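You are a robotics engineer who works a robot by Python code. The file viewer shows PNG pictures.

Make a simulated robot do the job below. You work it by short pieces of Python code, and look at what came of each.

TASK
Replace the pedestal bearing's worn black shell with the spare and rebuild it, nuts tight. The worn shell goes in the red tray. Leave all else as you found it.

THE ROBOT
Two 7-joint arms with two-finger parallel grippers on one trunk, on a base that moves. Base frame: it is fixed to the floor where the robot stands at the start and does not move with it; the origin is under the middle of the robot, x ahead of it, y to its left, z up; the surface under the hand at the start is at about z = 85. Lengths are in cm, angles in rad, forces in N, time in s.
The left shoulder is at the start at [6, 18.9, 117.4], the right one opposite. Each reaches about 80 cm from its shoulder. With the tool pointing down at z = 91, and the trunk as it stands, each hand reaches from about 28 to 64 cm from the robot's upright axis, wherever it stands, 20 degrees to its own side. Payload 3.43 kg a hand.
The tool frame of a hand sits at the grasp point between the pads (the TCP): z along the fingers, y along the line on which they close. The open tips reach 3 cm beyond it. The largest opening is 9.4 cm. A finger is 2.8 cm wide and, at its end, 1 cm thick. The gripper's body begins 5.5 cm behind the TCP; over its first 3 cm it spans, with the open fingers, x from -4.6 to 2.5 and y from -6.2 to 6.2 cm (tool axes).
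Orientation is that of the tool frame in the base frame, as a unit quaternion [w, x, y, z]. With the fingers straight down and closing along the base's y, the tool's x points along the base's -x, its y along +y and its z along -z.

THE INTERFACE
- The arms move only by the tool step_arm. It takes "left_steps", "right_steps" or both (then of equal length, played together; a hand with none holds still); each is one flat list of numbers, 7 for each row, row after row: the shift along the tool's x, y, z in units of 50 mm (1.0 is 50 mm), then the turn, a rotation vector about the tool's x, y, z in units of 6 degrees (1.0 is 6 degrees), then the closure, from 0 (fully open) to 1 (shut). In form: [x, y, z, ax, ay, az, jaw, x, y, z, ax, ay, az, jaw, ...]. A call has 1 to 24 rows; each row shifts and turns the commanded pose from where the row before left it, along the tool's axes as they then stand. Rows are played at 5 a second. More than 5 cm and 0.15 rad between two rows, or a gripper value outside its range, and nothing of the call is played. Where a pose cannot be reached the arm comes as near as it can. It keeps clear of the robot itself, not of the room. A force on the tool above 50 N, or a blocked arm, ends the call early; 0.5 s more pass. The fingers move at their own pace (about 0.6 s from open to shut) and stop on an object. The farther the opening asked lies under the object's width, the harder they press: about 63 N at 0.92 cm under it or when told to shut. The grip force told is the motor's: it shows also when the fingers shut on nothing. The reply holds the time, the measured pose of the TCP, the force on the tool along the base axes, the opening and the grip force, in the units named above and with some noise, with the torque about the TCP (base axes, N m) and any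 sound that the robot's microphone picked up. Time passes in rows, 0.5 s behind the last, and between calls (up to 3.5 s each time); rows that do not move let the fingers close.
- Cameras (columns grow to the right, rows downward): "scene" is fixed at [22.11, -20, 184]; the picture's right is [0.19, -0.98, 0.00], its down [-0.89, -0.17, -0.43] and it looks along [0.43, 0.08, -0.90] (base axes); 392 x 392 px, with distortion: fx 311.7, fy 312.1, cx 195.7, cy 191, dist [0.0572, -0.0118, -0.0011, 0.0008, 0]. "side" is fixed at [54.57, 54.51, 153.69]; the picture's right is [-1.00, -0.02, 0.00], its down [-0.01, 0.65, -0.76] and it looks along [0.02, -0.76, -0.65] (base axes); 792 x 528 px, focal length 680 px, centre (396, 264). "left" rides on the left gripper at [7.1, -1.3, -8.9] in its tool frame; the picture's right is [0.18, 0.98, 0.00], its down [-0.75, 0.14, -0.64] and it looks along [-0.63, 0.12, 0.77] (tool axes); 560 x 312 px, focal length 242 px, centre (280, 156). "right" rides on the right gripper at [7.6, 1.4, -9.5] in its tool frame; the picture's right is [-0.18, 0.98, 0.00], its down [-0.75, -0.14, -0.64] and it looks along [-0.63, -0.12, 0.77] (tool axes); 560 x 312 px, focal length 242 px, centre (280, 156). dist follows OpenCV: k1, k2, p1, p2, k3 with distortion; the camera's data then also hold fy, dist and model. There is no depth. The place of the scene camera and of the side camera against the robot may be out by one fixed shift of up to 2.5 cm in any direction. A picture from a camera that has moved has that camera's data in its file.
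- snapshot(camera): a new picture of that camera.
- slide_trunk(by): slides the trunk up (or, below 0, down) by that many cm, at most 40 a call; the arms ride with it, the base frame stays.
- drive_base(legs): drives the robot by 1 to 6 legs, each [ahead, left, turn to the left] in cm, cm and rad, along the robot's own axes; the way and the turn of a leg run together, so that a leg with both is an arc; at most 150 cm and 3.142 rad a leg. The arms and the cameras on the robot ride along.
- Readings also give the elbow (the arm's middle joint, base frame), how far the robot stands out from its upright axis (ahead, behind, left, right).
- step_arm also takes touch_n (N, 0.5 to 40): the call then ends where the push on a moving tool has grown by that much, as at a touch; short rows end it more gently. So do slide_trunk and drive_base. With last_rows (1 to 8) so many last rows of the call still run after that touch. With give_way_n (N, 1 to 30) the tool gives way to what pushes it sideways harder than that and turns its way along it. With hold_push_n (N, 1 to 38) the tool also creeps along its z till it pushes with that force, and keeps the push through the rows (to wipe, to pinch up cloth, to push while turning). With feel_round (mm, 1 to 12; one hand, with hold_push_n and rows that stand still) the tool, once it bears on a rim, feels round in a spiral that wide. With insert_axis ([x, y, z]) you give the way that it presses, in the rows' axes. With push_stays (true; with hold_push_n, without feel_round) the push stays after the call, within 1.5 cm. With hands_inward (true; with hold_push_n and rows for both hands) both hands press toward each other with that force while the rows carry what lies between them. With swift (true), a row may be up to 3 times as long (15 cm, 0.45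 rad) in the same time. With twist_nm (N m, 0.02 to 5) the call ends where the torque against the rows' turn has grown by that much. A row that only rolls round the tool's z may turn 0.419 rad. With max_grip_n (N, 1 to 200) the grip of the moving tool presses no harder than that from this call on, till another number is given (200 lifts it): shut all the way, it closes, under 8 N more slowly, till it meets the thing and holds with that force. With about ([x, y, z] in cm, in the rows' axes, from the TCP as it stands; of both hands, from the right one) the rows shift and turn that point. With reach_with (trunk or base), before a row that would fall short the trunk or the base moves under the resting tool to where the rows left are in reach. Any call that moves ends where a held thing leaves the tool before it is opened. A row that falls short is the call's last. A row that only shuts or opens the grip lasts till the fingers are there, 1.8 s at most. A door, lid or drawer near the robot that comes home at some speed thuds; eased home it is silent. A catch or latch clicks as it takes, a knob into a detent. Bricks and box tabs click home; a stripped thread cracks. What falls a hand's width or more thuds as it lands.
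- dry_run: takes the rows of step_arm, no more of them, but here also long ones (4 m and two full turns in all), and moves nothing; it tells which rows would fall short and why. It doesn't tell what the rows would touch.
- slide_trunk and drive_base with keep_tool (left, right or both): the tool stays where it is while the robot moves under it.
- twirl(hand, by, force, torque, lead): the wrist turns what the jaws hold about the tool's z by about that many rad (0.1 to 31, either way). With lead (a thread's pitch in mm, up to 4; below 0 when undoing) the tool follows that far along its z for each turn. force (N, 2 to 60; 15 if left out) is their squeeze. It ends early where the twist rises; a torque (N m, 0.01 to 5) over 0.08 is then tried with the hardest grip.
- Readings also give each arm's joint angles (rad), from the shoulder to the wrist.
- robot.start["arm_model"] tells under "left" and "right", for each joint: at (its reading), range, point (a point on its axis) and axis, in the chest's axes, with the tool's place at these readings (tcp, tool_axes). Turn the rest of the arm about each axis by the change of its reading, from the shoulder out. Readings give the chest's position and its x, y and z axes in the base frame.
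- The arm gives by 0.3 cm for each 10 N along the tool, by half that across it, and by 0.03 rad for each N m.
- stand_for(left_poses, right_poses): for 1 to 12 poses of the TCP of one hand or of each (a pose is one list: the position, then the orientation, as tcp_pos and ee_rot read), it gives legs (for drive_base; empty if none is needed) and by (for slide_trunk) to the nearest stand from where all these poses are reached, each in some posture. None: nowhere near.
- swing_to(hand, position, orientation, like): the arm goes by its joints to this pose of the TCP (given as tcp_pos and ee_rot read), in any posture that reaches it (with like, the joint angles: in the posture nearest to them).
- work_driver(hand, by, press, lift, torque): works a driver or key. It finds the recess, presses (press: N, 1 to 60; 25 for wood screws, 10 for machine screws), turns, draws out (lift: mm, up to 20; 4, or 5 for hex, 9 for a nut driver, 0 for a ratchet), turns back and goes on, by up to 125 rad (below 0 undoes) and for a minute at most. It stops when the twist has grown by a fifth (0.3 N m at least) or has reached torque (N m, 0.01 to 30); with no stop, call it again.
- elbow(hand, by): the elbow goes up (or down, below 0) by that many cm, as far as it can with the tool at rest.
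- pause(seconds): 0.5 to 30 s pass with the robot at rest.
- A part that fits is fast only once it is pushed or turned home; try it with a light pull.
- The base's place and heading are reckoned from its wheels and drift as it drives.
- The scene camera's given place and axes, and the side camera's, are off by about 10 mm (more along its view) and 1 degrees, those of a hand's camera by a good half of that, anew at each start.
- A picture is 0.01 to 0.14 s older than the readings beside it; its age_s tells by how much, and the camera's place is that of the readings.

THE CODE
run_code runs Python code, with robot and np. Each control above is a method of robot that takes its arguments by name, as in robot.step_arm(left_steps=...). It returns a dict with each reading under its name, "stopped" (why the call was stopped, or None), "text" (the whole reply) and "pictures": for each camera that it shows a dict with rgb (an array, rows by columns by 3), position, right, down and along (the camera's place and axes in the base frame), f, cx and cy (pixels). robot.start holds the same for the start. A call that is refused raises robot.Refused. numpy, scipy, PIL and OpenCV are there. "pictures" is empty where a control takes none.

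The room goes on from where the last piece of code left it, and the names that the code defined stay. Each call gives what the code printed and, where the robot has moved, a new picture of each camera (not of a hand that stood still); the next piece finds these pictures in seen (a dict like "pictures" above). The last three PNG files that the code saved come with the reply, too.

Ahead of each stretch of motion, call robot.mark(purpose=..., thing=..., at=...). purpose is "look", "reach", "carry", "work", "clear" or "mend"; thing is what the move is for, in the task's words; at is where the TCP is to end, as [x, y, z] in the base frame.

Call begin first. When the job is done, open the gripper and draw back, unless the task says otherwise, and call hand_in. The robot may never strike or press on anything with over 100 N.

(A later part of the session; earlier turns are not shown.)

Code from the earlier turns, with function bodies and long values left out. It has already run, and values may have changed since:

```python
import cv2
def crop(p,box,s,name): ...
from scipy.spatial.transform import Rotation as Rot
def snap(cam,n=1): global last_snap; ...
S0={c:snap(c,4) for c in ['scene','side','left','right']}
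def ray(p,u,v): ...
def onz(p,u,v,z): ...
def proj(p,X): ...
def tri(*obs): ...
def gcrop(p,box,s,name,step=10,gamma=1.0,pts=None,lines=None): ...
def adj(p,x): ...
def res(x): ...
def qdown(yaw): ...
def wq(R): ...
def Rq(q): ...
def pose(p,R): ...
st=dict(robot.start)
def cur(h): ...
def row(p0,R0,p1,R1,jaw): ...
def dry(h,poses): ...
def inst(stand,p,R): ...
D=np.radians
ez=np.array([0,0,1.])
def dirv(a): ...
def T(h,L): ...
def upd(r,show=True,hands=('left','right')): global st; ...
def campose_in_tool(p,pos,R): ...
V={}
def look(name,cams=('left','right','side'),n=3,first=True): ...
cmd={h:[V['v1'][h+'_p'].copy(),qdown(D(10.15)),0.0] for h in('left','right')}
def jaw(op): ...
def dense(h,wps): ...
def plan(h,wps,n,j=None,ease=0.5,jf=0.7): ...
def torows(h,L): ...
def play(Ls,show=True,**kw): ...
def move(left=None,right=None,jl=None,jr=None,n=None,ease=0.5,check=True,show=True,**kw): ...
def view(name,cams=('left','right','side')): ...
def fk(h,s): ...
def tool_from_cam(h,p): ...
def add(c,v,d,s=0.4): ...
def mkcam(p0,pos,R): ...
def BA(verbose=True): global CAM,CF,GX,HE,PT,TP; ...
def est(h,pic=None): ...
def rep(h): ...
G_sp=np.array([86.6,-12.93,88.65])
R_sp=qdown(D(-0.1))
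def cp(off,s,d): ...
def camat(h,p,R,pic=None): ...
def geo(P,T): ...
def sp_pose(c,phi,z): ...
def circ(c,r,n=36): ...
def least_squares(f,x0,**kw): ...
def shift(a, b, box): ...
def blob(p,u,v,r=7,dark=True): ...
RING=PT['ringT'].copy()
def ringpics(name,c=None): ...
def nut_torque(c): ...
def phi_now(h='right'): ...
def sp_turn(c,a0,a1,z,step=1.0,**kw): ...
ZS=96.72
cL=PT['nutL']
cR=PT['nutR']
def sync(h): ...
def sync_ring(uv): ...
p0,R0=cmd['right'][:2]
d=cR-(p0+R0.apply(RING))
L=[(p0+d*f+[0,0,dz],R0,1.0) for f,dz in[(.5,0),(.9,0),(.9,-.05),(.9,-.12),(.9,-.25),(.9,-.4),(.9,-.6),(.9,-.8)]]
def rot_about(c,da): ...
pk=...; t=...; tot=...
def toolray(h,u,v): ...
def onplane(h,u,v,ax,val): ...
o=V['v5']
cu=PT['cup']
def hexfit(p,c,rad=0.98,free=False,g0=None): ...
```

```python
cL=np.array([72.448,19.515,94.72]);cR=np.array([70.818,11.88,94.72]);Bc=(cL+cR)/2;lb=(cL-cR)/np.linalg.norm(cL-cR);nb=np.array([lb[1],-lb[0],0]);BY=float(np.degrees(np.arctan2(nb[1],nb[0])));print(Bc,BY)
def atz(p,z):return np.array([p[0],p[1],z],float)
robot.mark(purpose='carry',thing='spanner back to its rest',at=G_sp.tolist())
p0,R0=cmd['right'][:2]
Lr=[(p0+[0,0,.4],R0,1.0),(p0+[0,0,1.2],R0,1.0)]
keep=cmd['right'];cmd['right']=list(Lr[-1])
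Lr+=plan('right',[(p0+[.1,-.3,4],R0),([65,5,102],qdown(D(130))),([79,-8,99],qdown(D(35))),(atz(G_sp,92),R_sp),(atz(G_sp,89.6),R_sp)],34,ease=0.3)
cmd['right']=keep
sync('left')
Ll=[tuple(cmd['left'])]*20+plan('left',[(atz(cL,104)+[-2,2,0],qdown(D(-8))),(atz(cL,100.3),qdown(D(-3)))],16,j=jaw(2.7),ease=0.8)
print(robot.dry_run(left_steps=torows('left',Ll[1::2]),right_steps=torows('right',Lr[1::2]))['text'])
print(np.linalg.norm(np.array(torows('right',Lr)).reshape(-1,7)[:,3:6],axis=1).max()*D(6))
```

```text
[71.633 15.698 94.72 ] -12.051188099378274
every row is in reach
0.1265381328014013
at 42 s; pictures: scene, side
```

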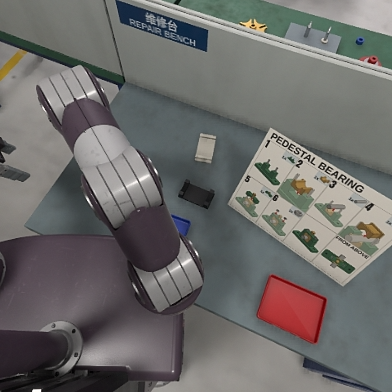

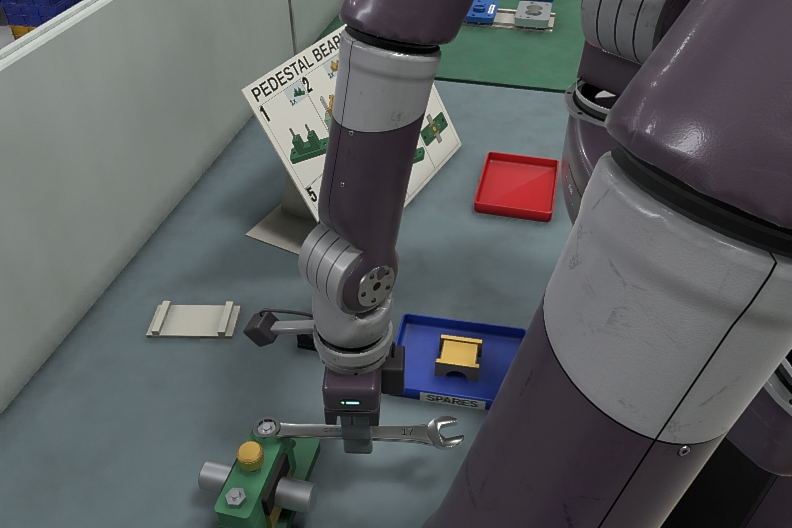

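```python
r=play({'left':Ll,'right':Lr})
rep('right');rep('left');o=view('v14')
gcrop(o['side'],(105,235,285,345),7,'c.png')
q,Q=est('left');cam=camat('left',q,Q,o['left']);print(hexfit(cam,cL,free=True),hexfit(cam,cR,free=True))
gcrop(o['left'],(90,0,400,200),4,'a.png',gamma=0.8,pts=proj(cam,np.array([cL,cR,PT['cup']])))
```

```text
t 50.3 stopped: None
  left [ 72.6   19.19 100.36] yaw -3.1 z [-0.002  0.008] F [0.2, -0.4, -0.5] T [-0.02, -0.02, 0.0] open 2.85 grip 0.0
  right [ 86.61 -13.19  89.66] yaw -0.1 z [ 0.002 -0.   ] F [-0.7, -0.1, -1.0] T [0.04, -0.01, 0.02] open 1.66 grip 62.9
  > left joints allow a turn about the tool's z of: [2.967, -2.967]
  > right joints allow a turn about the tool's z of: [2.967, -2.967]
   meas-cmd left [ 0.152 -0.325  0.06 ] [ 0.008  0.002 -0.002]
   meas-cmd right [ 0.01 -0.26  0.06] [-0.    -0.002 -0.   ]
  est right [ 86.693 -13.085  89.674] est-cmd [ 0.093 -0.155  0.074] [ 0.    -0.003  0.001]
  est left [ 72.507  19.241 100.411] est-cmd [ 0.059 -0.274  0.111] [ 0.007  0.003 -0.002]
(np.float64(-0.3), array([72.516, 19.552, 94.72 ]), np.float64(68.9)) (np.float64(0.0), array([70.857, 11.897, 94.72 ]), np.float64(48.4))
at 50 s; pictures: scene, right, left, side, c.png, a.png
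```

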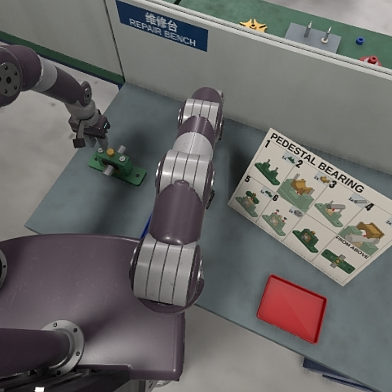

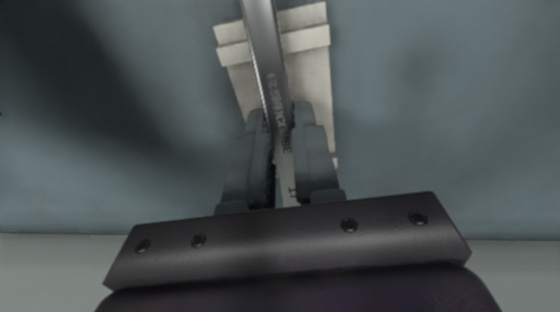

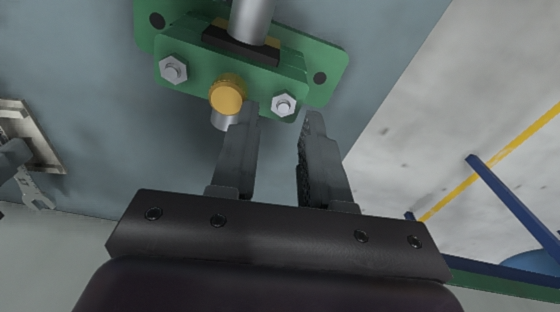

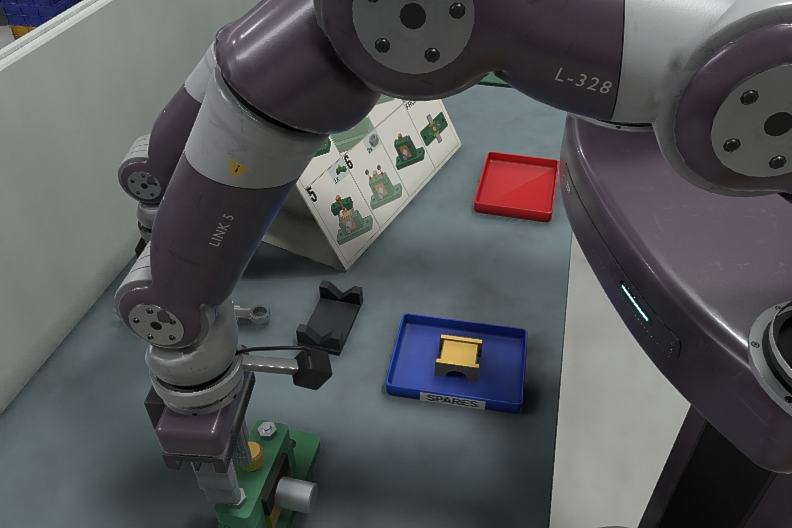

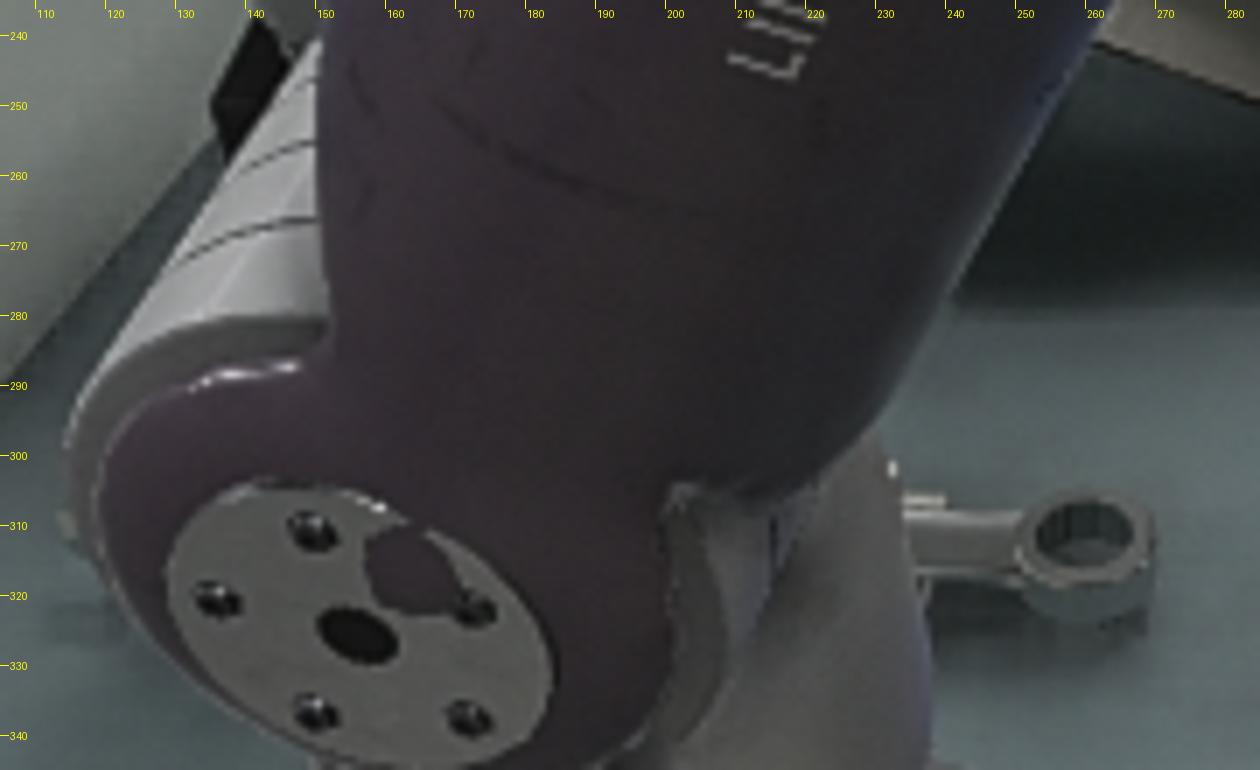

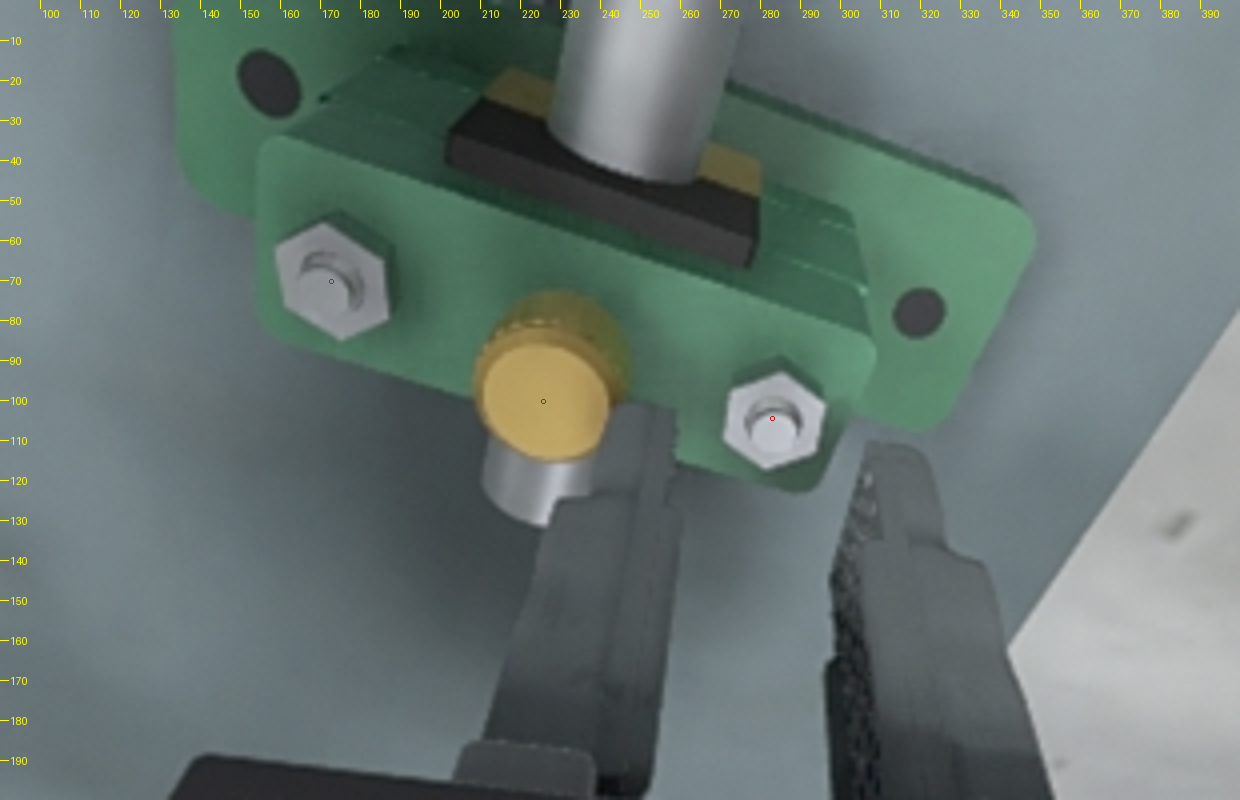

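```python
oo,dd=ray(CF['side'],259.8,311.4);print('ring',oo+dd*(-13.085-oo[1])/dd[1])
sync('right');G2=np.array([86.65,-12.99,88.68])
r=move(right=[(atz(G2,89.2),R_sp)],n=2,ease=0,touch_n=5)
if r['stopped']:sync('right')
r=move(right=[(G2,R_sp)],n=4,ease=0,touch_n=9,max_grip_n=7)
rep('right');o=view('v15')
gcrop(o['side'],(205,275,285,345),9,'c.png')
gcrop(o['left'],(0,85,110,225),6,'a.png',gamma=0.8)
```

```text
ring [ 77.225 -13.085  87.001]
t 51.6 stopped: None
  right [ 86.54 -12.85  89.38] yaw -0.1 z [0. 0.] F [-0.4, -0.8, -1.0] T [-0.03, 0.0, 0.02] open 1.66 grip 63.0
  > right joints allow a turn about the tool's z of: [2.967, -2.967]
   meas-cmd right [-0.11  0.14  0.18] [-0.  0. -0.]
t 52.8 stopped: None
  right [ 86.61 -12.9   88.64] yaw -0.1 z [0.    0.002] F [-0.2, -0.4, -1.1] T [0.03, 0.04, -0.01] open 1.7 grip 11.0
  > right joints allow a turn about the tool's z of: [2.967, -2.967]
   meas-cmd right [-0.04  0.09 -0.04] [ 0.002 -0.    -0.   ]
  est right [ 86.564 -12.779  88.645] est-cmd [-0.086  0.211 -0.035] [0.002 0.    0.   ]
at 53 s; pictures: scene, right, side, c.png, a.png
```

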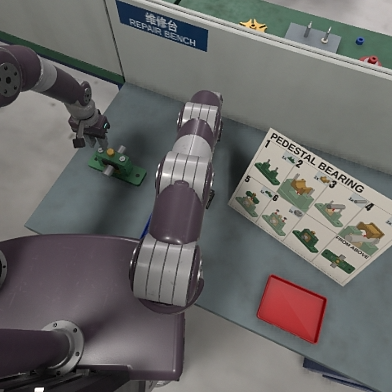

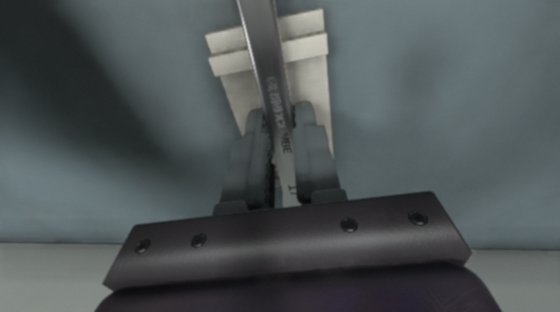

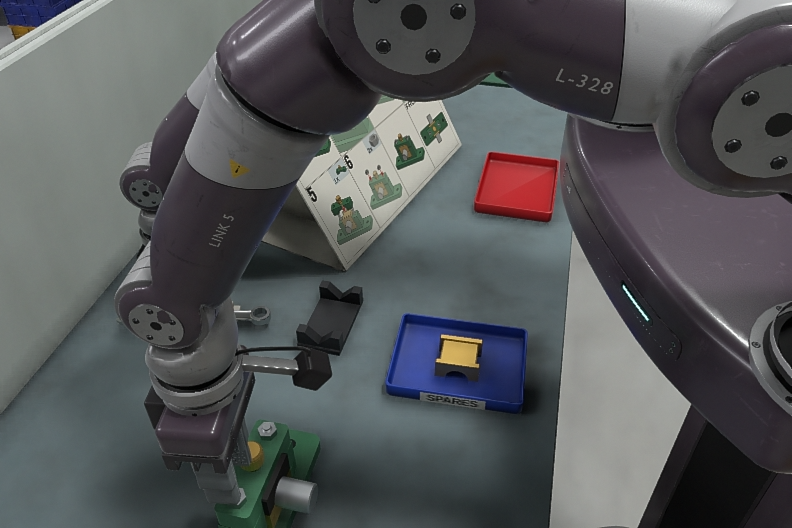

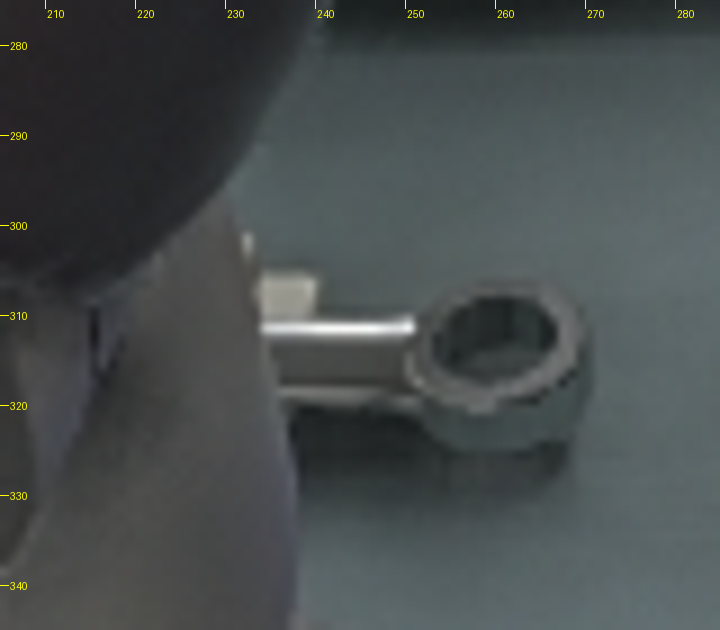

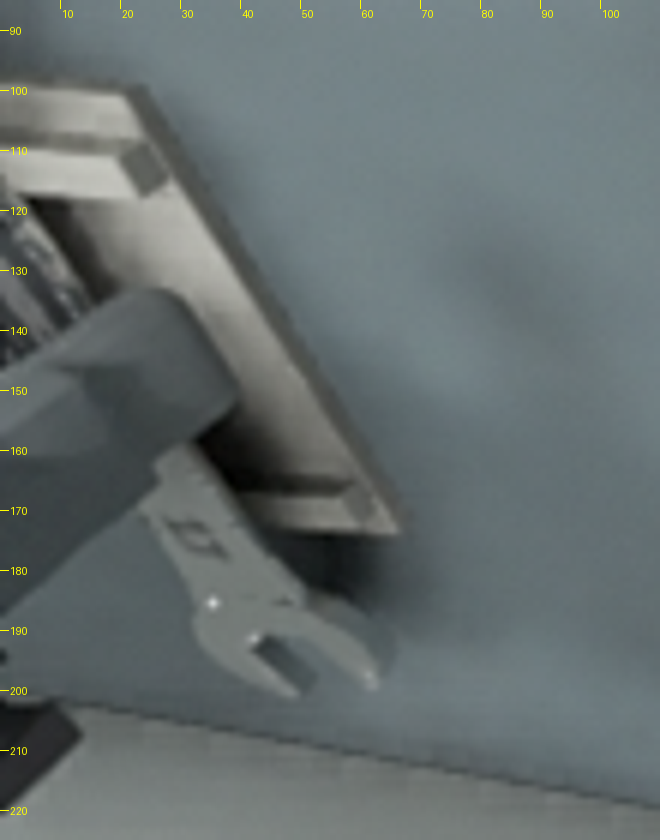

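```python
o=V['v15'];q,Q=rep('left');cam=camat('left',q,Q,o['left']);fl,fr=hexfit(cam,cL,free=True),hexfit(cam,cR,free=True);print(fl,fr)
def hexpts(c,th,rad=.98):return np.array([c+rad*dirv(th+60*k) for k in range(7)])
gcrop(o['left'],(135,0,355,135),6,'a.png',gamma=0.8,lines=[proj(cam,hexpts(f[1]-dz*ez,f[0])) for f in(fl,fr) for dz in(0,.65)])
```

```text
est left [ 72.521  19.269 100.379] est-cmd [ 0.073 -0.246  0.079] [ 0.005  0.003 -0.003]
(np.float64(-2.6), array([72.491, 19.52 , 94.72 ]), np.float64(67.4)) (np.float64(-1.7), array([70.836, 11.884, 94.72 ]), np.float64(47.0))
at 53 s; pictures: a.png
```

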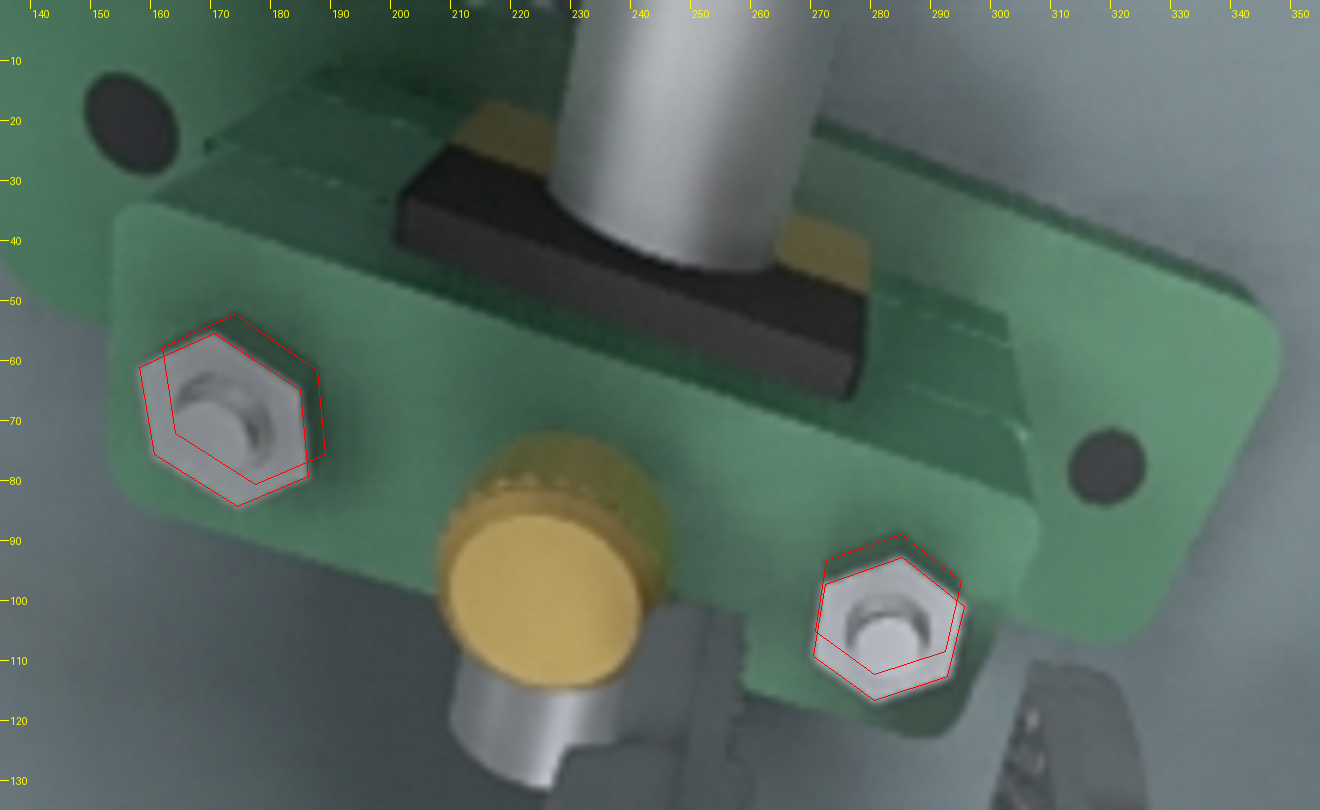

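```python
def psync(h,f=0.7,fr=0.5):
    p,R=est(h);cmd[h][0]=cmd[h][0]+f*(p-cmd[h][0]);cmd[h][1]=Rot.from_rotvec(fr*(R*cmd[h][1].inv()).as_rotvec())*cmd[h][1]
PARK_R=np.array([68,-10.5,100.]);
robot.mark(purpose='clear',thing='spanner',at=PARK_R.tolist())
Lr=[(G2,R_sp,jaw(3.5))];keep=cmd['right'];cmd['right']=list(Lr[-1])
Lr+=plan('right',[(atz(G2,92.5),R_sp),(PARK_R,qdown(D(60)))],14,j=jaw(6.5),ease=0.4);cmd['right']=keep
r=play({'right':Lr},max_grip_n=200)
psync('left',.8)
robot.mark(purpose='reach',thing='left nut',at=atz(cL,97.2).tolist())
r=move(left=[(atz(cL,99.8),qdown(D(-2.6))),(atz(cL,97.2),qdown(D(-2.6)))],jl=jaw(2.35),n=8,ease=0.6,touch_n=3)
q,Q=rep('left');o=view('v16');cam=camat('left',q,Q,o['left']);fl,fr=hexfit(cam,cL,free=True),hexfit(cam,cR,free=True);print(fl,fr,Q.inv().apply(fl[1]-q))
gcrop(o['left'],(135,20,355,175),6,'a.png',gamma=0.8,lines=[proj(cam,hexpts(f[1]-dz*ez,f[0])) for f in(fl,fr) for dz in(0,)])
```

```text
t 56.7 stopped: None
  right [ 67.27 -10.24 100.09] yaw 60.0 z [0. 0.] F [-0.1, 0.0, 0.5] T [0.02, -0.01, 0.01] open 6.57 grip 0.1
  > right joints allow a turn about the tool's z of: [3.84, -1.92]
   meas-cmd right [-0.73  0.26  0.09] [0. 0. 0.]
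t 58.8 stopped: None
  left [72.17 19.49 97.25] yaw -2.6 z [-0.002 -0.004] F [0.3, -0.5, 1.6] T [-0.01, -0.03, 0.03] open 2.53 grip 0.1
  > left joints allow a turn about the tool's z of: [2.967, -2.967]
   meas-cmd left [-0.278 -0.025  0.05 ] [-0.004  0.002 -0.001]
  est left [72.266 19.521 97.24 ] est-cmd [-0.182  0.006  0.04 ] [-0.003  0.002 -0.   ]
(np.float64(-1.5), array([72.551, 19.547, 94.72 ]), np.float64(87.1)) (np.float64(-0.3), array([70.887, 11.873, 94.72 ]), np.float64(42.1)) [-0.289  0.047  2.519]
at 59 s; pictures: scene, right, left, side, a.png
```

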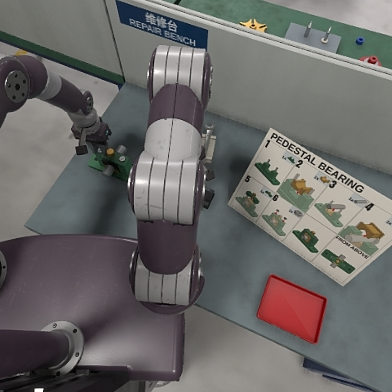

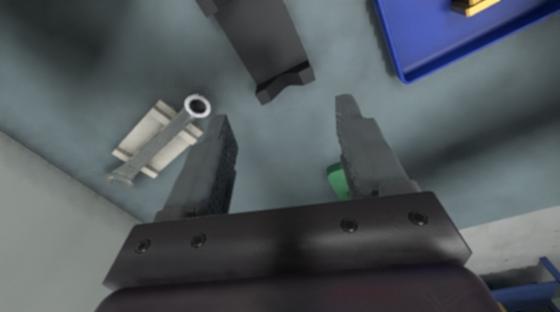

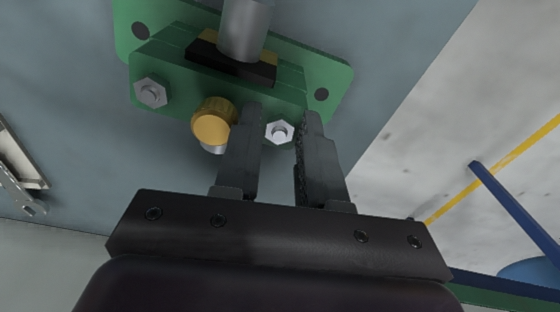

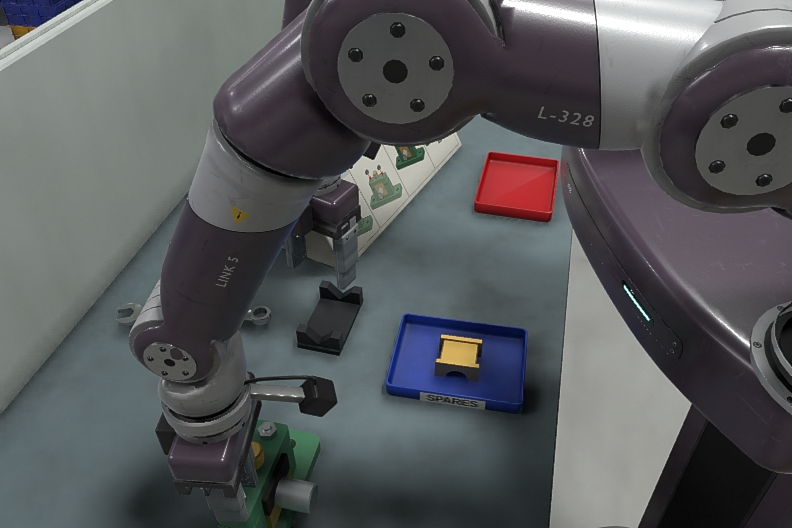

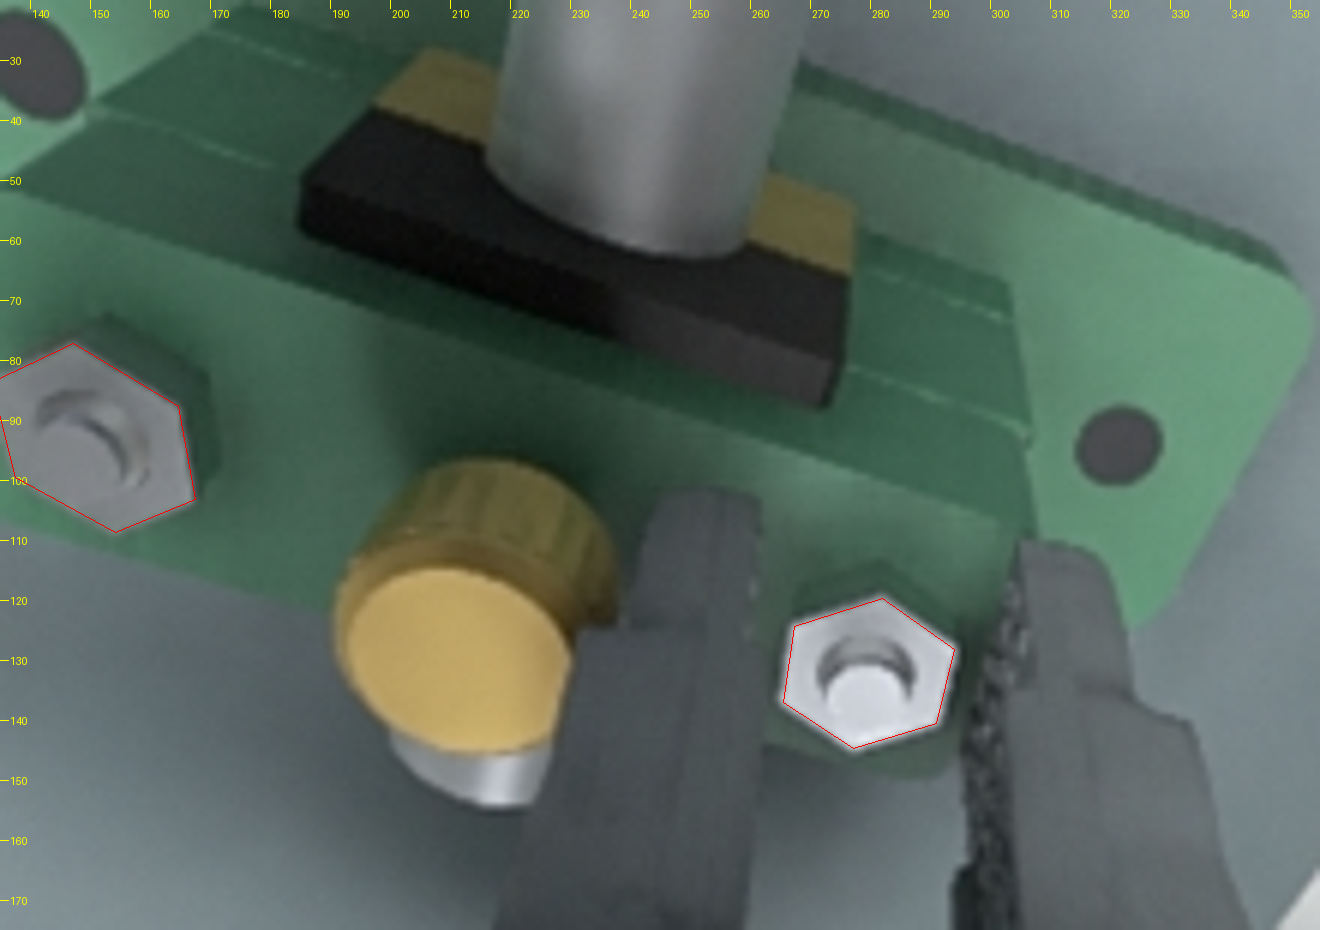

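```python
print(st['text']);rep('right')
def addhex(h,v,nm,c):
    o=V[v];s_=o['raw'][-1];a=tool_from_cam(h,o[h]);q=(a[0]+o[h+'_p']+fk(h,s_)[0]+[.13,.06,-.06])/3
    cam=camat(h,q,a[1],o[h]);f=hexfit(cam,c,free=True);add(h,v,{nm:proj(cam,f[1])[0]},0.25)
for v in('v15','v16'):addhex('left',v,'nutL',cL);addhex('left',v,'nutR',cR)
add('left','v15',cp((135,0),6,{'holeL':(1107,467),'holeR':(131,124),'cup':(561,602),'studL':(887,643),'fl_p':(863,358),'fl_m':(398,192),'flb_p':(869,297)}),0.35)
add('left','v16',cp((135,20),6,{'holeL':(1119,446),'cup':(458,662),'studL':(867,701),'fl_p':(842,360),'fl_m':(301,178),'flb_p':(850,278)}),0.35)
add('left','v16',cp((135,20),6,{('tip','left',1,-1):(762,496),('tip','left',1,1):(1018,540)}),0.8)
s=BA(['nutL','nutR','studL','cup','fl_p','fl_m','flb_p','holeL'])
p,R=TP['left','v16'];print('nut in tool',R.inv().apply(PT['nutL']-p))
```

```text
time: 58.8
left_tcp_pos: [72.17, 19.49, 97.25]
left_ee_rot: [-0.001, 0.023, 1.0, -0.002]
left_force: [0.3, -0.5, 1.6]
left_wrist_torque: [-0.01, -0.03, 0.03]
left_opening: 2.53
left_gripper_force: 0.1
left_joint angles: [-0.26, 1.023, 0.187, 1.442, 0.009, 0.49, 0.028]
left_elbow: [56.12, 20.68, 139.84]
right_tcp_pos: [67.26, -10.25, 100.1]
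right_ee_rot: [0.0, -0.5, 0.866, 0.0]
right_force: [0.3, -0.4, -0.2]
right_wrist_torque: [0.01, 0.01, 0.02]
right_opening: 6.57
right_gripper_force: 0.1
right_joint angles: [0.07, 0.55, 0.6, 1.752, 0.002, 0.236, -0.941]
right_elbow: [57.5, -11.2, 146.07]
left joints allow a turn about the tool's z of: [2.967, -2.967]
trunk travel left (down, up): [-86.6, 12.4]
robot x, y, heading: [24.36, 4.05, 0.177]
stands out: [55.1, 24.1, 26.8, 28.6]
chest position: [24.52, 3.79, 129.37]
chest axes: [[0.9843, 0.1766, -0.0021], [-0.1766, 0.9843, 0.0005], [0.0022, -0.0001, 1.0]]
  est right [ 67.452 -10.178 100.124] est-cmd [-0.548  0.322  0.124] [ 0.001 -0.    -0.   ]
cost 93.77964928696278
[[ 2.177  0.578 -3.017 -0.021  0.004  0.008]
 [ 1.399 -0.891 -0.91  -0.003 -0.006  0.009]
 [ 0.029  0.039  0.049  0.005 -0.001  0.008]
 [ 0.104 -0.099 -0.     0.003 -0.001 -0.001]] [ 0.259 -0.007  0.002 -0.029 -0.007  0.001  0.237 -0.84 ]
cup [71.633 15.689 96.546]
fl_m [68.719 13.496 92.908]
fl_p [69.878 18.871 92.91 ]
flb_p [69.876 18.931 90.424]
holeL [73.305 23.484 86.458]
nutL [72.472 19.501 94.762]
nutR [70.827 11.886 94.76 ]
studL [72.47  19.498 95.081]
('left', 'v0') [ 40.024  28.179 113.333] [-0.018  0.008  0.   ]
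('left', 'v1') [ 58.428  38.463 125.363] [ 0.021 -0.015  0.022]
('left', 'v15') [ 72.526  19.252 100.402] [ 0.004 -0.016  0.023]
('left', 'v16') [72.257 19.496 97.206] [-0.01  -0.026 -0.034]
('left', 'v2') [ 57.819  36.675 106.266] [-0.096 -0.013 -0.012]
('left', 'v6') [ 57.936  36.857 106.16 ] [0.023 0.022 0.002]
('right', 'v0') [ 34.241  -8.543 111.046] [ 0.022 -0.009 -0.049]
('right', 'v1') [ 59.227   1.306 123.138] [0.009 0.028 0.022]
('right', 'v2') [ 79.    -11.956  99.907] [-0.042  0.001 -0.023]
('right', 'v3') [ 86.517 -12.921  88.697] [-0.001  0.013  0.07 ]
('right', 'v4') [ 86.623 -12.952  88.669] [0.024 0.    0.007]
('right', 'v5') [ 66.      8.105 102.584] [ 0.018  0.005 -0.019]
('right', 'v6') [63.628 21.89  98.045] [ 0.02   0.    -0.002]
big ('s_mm', 'right', 'v0', 301.1, 120.6, 0.4) [-0.061  2.591]
big ('b2_pp', 'right', 'v1', 240.2, 161, 0.4) [-2.449 -1.958]
big ('cup', 'left', 'v15', 228.5, 100.33333333333333, 0.35) [-6.792 -0.046]
big ('studL', 'left', 'v16', 279.5, 136.83333333333331, 0.35) [-0.353 -3.865]
nut in tool [-0.22   0.023  2.443]
at 59 s; pictures: none, as the robot has not moved
```

```python
cL=np.array([72.465,19.507,94.75]);cR=np.array([70.823,11.883,94.75]);Bc=(cL+cR)/2
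cmd['left'][0]=np.array([72.23,19.49,97.21])
r=move(left=[(atz(cL,97.2),qdown(D(-2.0)))],n=1,ease=0)
robot.mark(purpose='work',thing='left nut, run off by hand',at=atz(cL,98.2).tolist())
r=upd(robot.twirl(hand='left',by=-4*np.pi,force=15,lead=-1.5),hands=['left'])
def nutview(name,c):
    q,Q=rep('left');o=view(name);cam=camat('left',q,Q,o['left']);f=hexfit(cam,c,free=True);print(f,'in tool',Q.inv().apply(f[1]-q))
    gcrop(o['left'],(225,85,335,175),9,'a.png',gamma=0.8,lines=[proj(cam,hexpts(f[1],f[0]))])
    gcrop(o['side'],(190,408,330,528),7,'c.png')
    return o,cam,f
o,cam,f=nutview('v17',cL+.3*ez)
```

```text
t 59.8 stopped: None
  left [72.42 19.55 97.19] yaw -2.1 z [-0.002 -0.004] F [-1.0, -0.6, -0.1] T [0.0, -0.01, 0.02] open 2.53 grip 0.1
  > left joints allow a turn about the tool's z of: [2.967, -2.967]
   meas-cmd left [-0.045  0.043 -0.01 ] [-0.004  0.002 -0.001]
t 91.7 stopped: None
  left [72.33 19.45 97.74] yaw -1.4 z [ 0.006 -0.002] F [0.0, 0.6, -0.4] T [-0.01, 0.0, 0.02] open 2.64 grip 0.0
  > fingers rolled: -12.566
  > strokes: 6
  est left [72.428 19.524 97.742] est-cmd [-0.037  0.017  0.542] [-0.003 -0.005  0.011]
(np.float64(-1.5), array([72.564, 19.573, 95.05 ]), np.float64(92.8)) in tool [-0.122  0.06   2.693]
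at 92 s; pictures: scene, left, side, a.png, c.png
```

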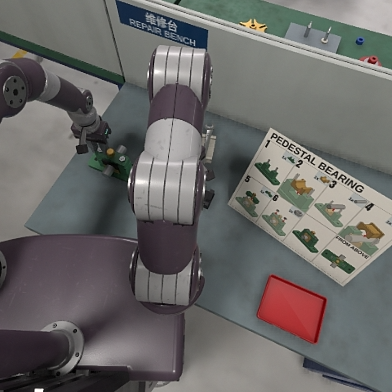

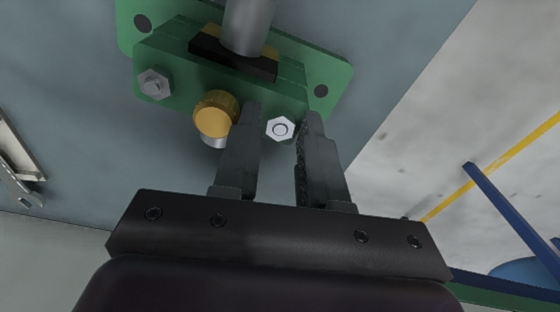

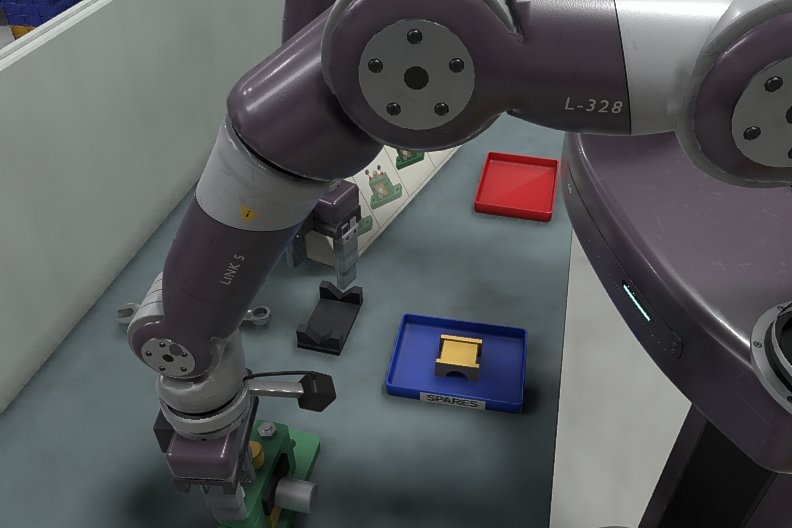

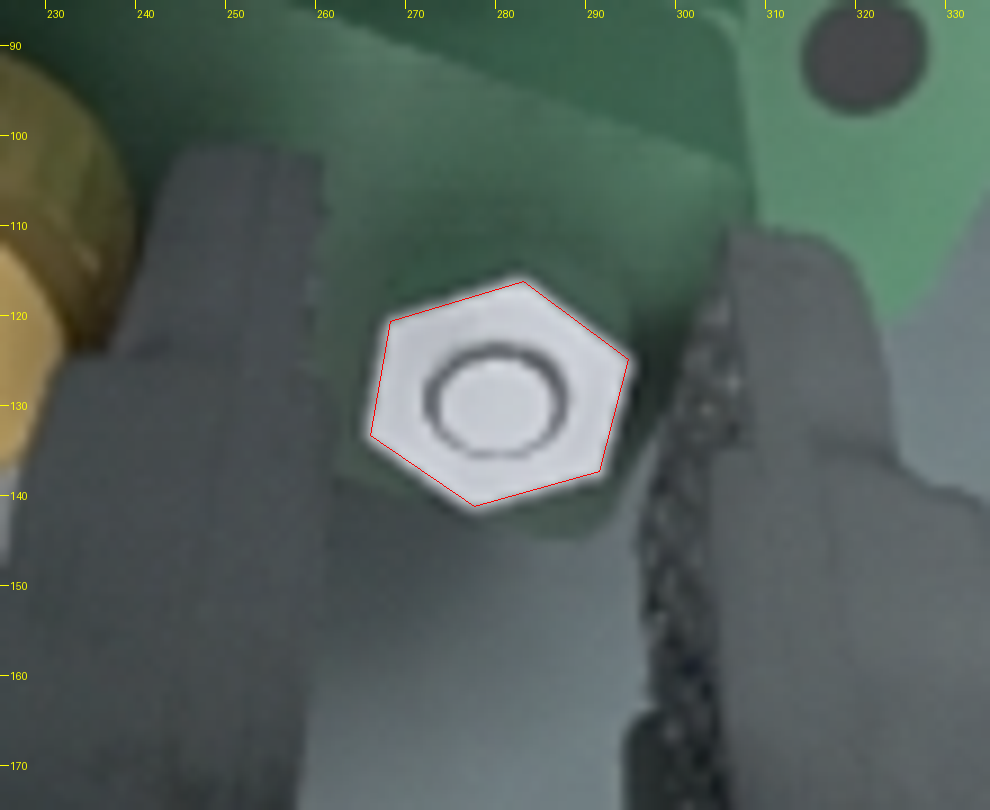

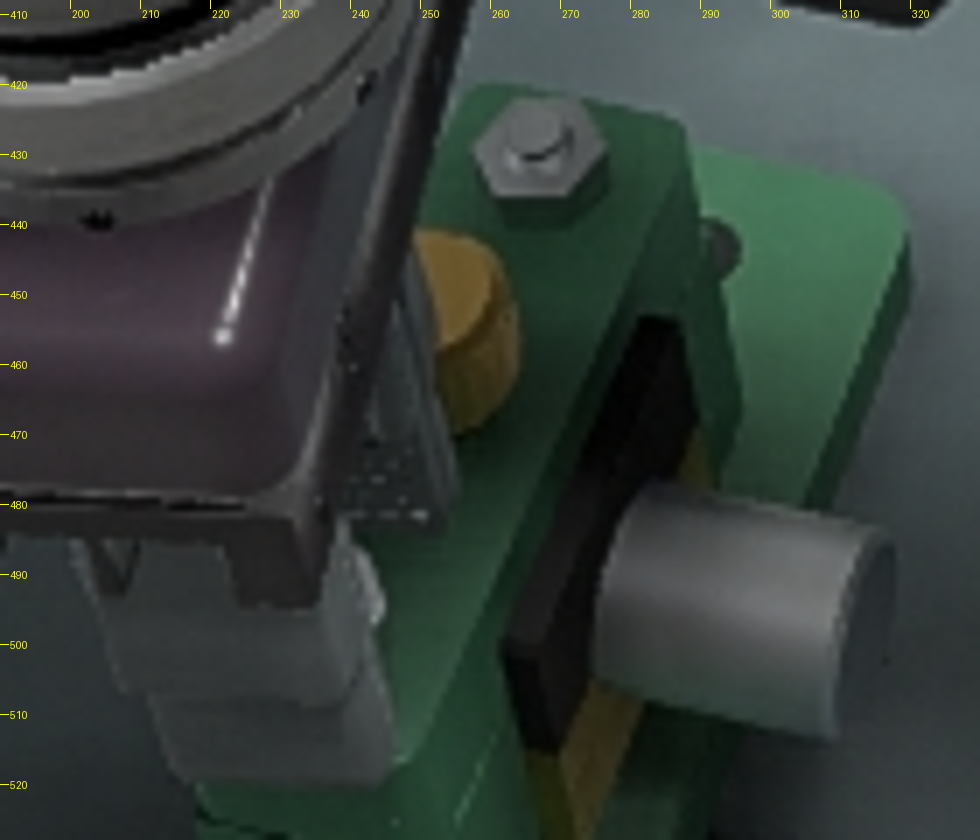

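```python
sync('left');cmd['left'][0]=cmd['left'][0]+[-.07,-.04,0];cmd['left'][2]=jaw(2.64)
r=move(left=[(atz(cL,97.35),qdown(D(-1.7)))],n=1,ease=0)
r=upd(robot.twirl(hand='left',by=-6*np.pi,force=15,lead=-1.5),hands=['left'])
o,cam,f=nutview('v18',cL+.75*ez)
```

```text
t 92.2 stopped: None
  left [72.57 19.68 97.17] yaw -1.9 z [ 0.002 -0.004] F [-0.5, -0.3, 0.1] T [0.04, 0.03, -0.02] open 2.64 grip 0.0
  > left joints allow a turn about the tool's z of: [2.967, -2.967]
   meas-cmd left [ 0.105  0.173 -0.18 ] [-0.004 -0.002 -0.004]
t 138.1 stopped: it has come off its thread and is still held
  left [72.48 19.66 98.25] yaw -0.2 z [0.002 0.004] F [1.0, 0.6, 0.1] T [0.04, 0.01, -0.02] open 1.64 grip 17.6
  > fingers rolled: -18.85
  > strokes: 8
  > stopped: it has come off its thread and is still held
  est left [72.398 19.586 98.202] est-cmd [-0.067  0.079  0.852] [ 0.004 -0.001  0.025]
(np.float64(-2.6), array([72.849, 19.699, 95.5  ]), np.float64(48.5)) in tool [-0.447  0.104  2.703]
at 138 s; pictures: scene, left, side, a.png, c.png
```

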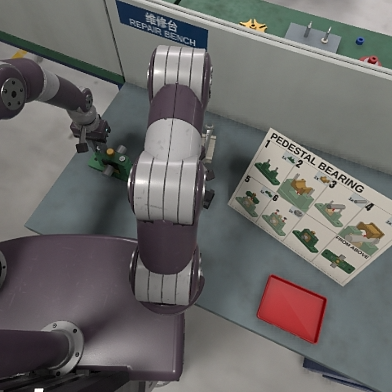

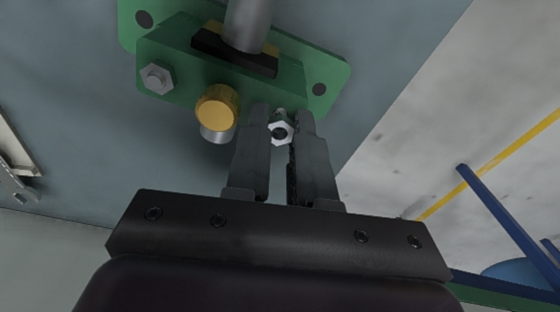

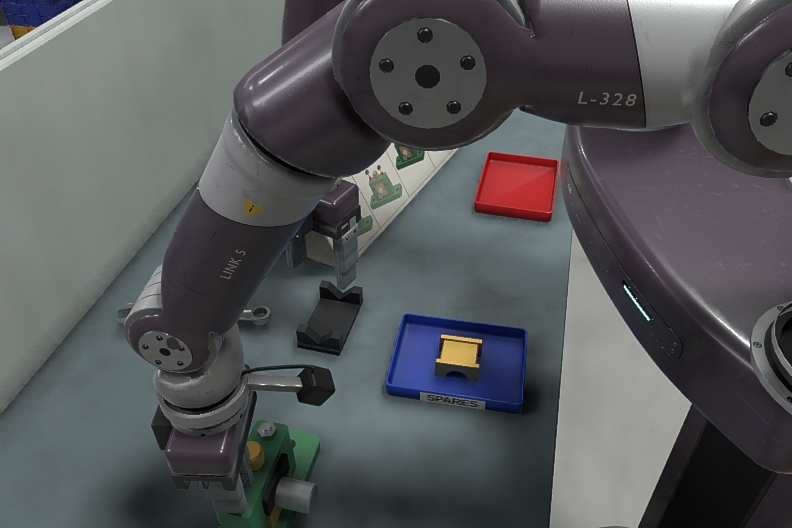

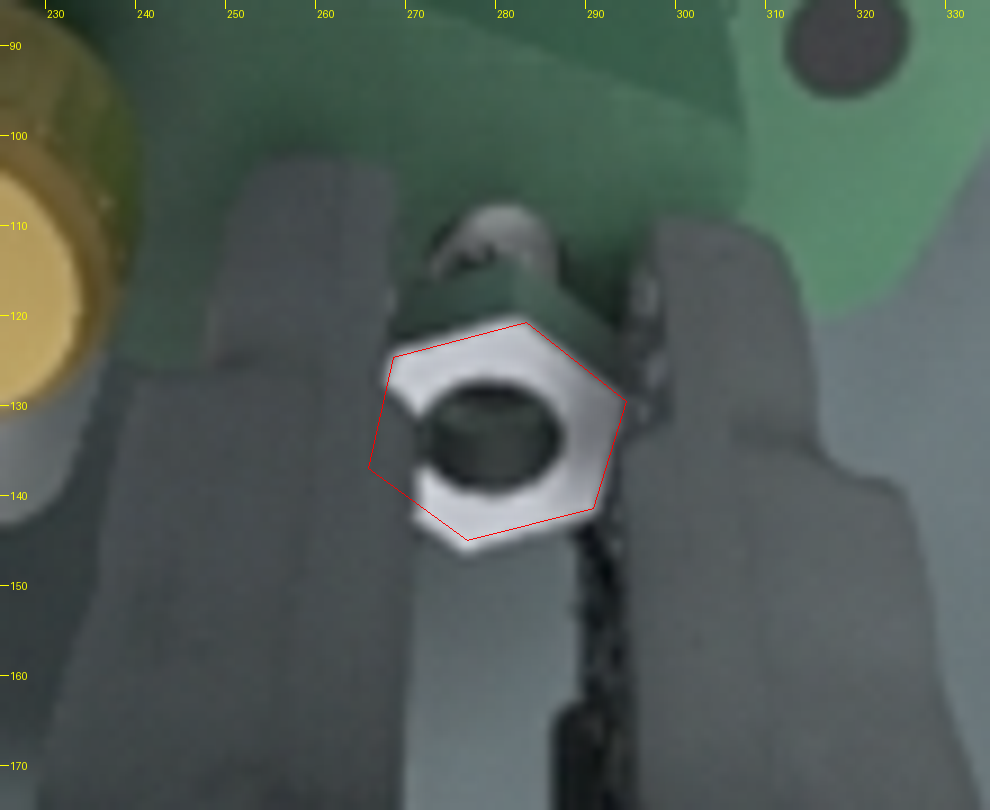

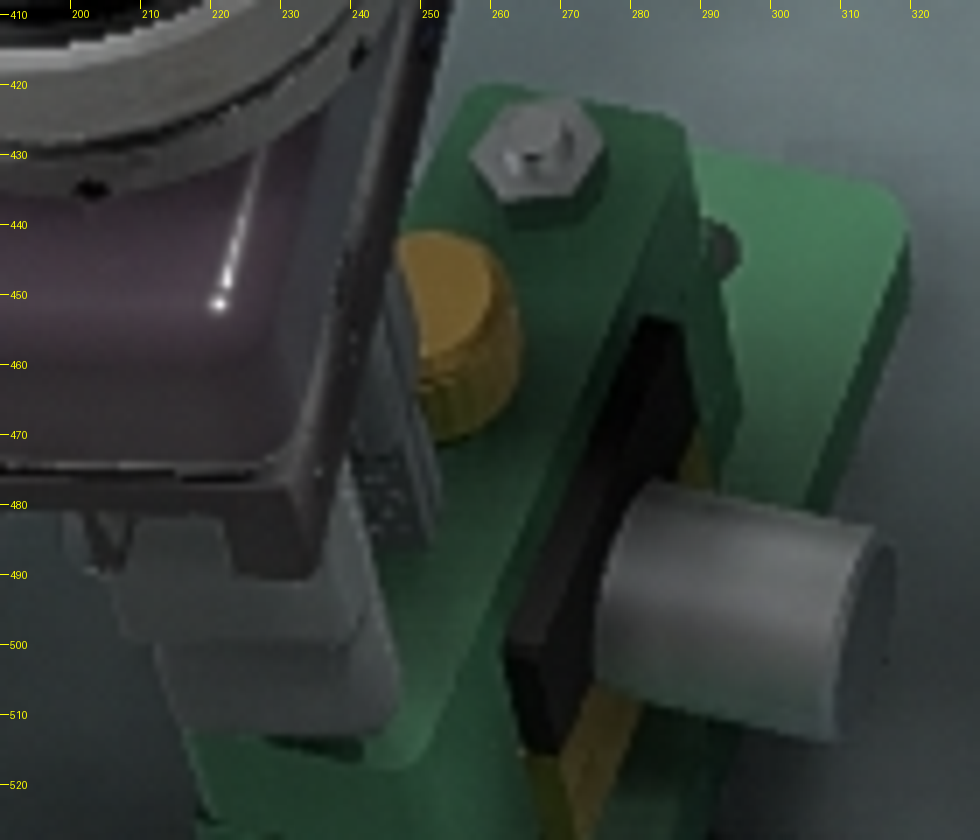

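```python
SL=np.array([62,25.,88.]);SR=np.array([60.5,19,88.]);R0_=qdown(D(-2))
sync('left');cmd['left'][2]=1.0
robot.mark(purpose='carry',thing='left nut',at=SL.tolist())
r=move(left=[(atz(cL,100),R0_),([66.5,23,98.5],R0_),(atz(SL,91.5),R0_),(atz(SL,88.7),R0_)],n=12,ease=0.7,max_grip_n=18)
r=move(left=[(atz(SL,87.6),R0_)],n=5,ease=0,touch_n=3)
o,cam,f=nutview('v19',atz(SL,85.9))
```

```text
t 140.8 stopped: None
  left [62.15 24.92 88.63] yaw -2.1 z [ 0.002 -0.006] F [0.6, -0.2, -0.7] T [-0.01, -0.02, 0.0] open 1.64 grip 17.9
  > left joints allow a turn about the tool's z of: [2.793, -3.142]
   meas-cmd left [ 0.15 -0.08 -0.07] [-0.006 -0.002 -0.001]
t 142.3 stopped: stopped in row 5 (left hand): the force on the tool changed by as much as was asked; the commanded pose now lies on the row's line, as far along as the tool got
  left [62.02 25.   88.  ] yaw -2.1 z [ 0.002 -0.006] F [-0.5, -0.3, -0.2] T [0.02, 0.0, -0.01] open 1.64 grip 17.9
  > left joints allow a turn about the tool's z of: [2.793, -3.142]
  > stopped in row 5 (left hand): the force on the tool changed by as much as was asked; the commanded pose now lies on the row's line, as far along as the tool got
   meas-cmd left [0.02 0.   0.4 ] [-0.006 -0.002 -0.001]
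  est left [62.001 25.02  88.039] est-cmd [0.001 0.02  0.439] [-0.005 -0.002 -0.001]
(np.float64(-4.5), array([62.108, 25.011, 85.9  ]), np.float64(49.9)) in tool [-0.104  0.007  2.14 ]
at 142 s; pictures: scene, left, side, a.png, c.png
```

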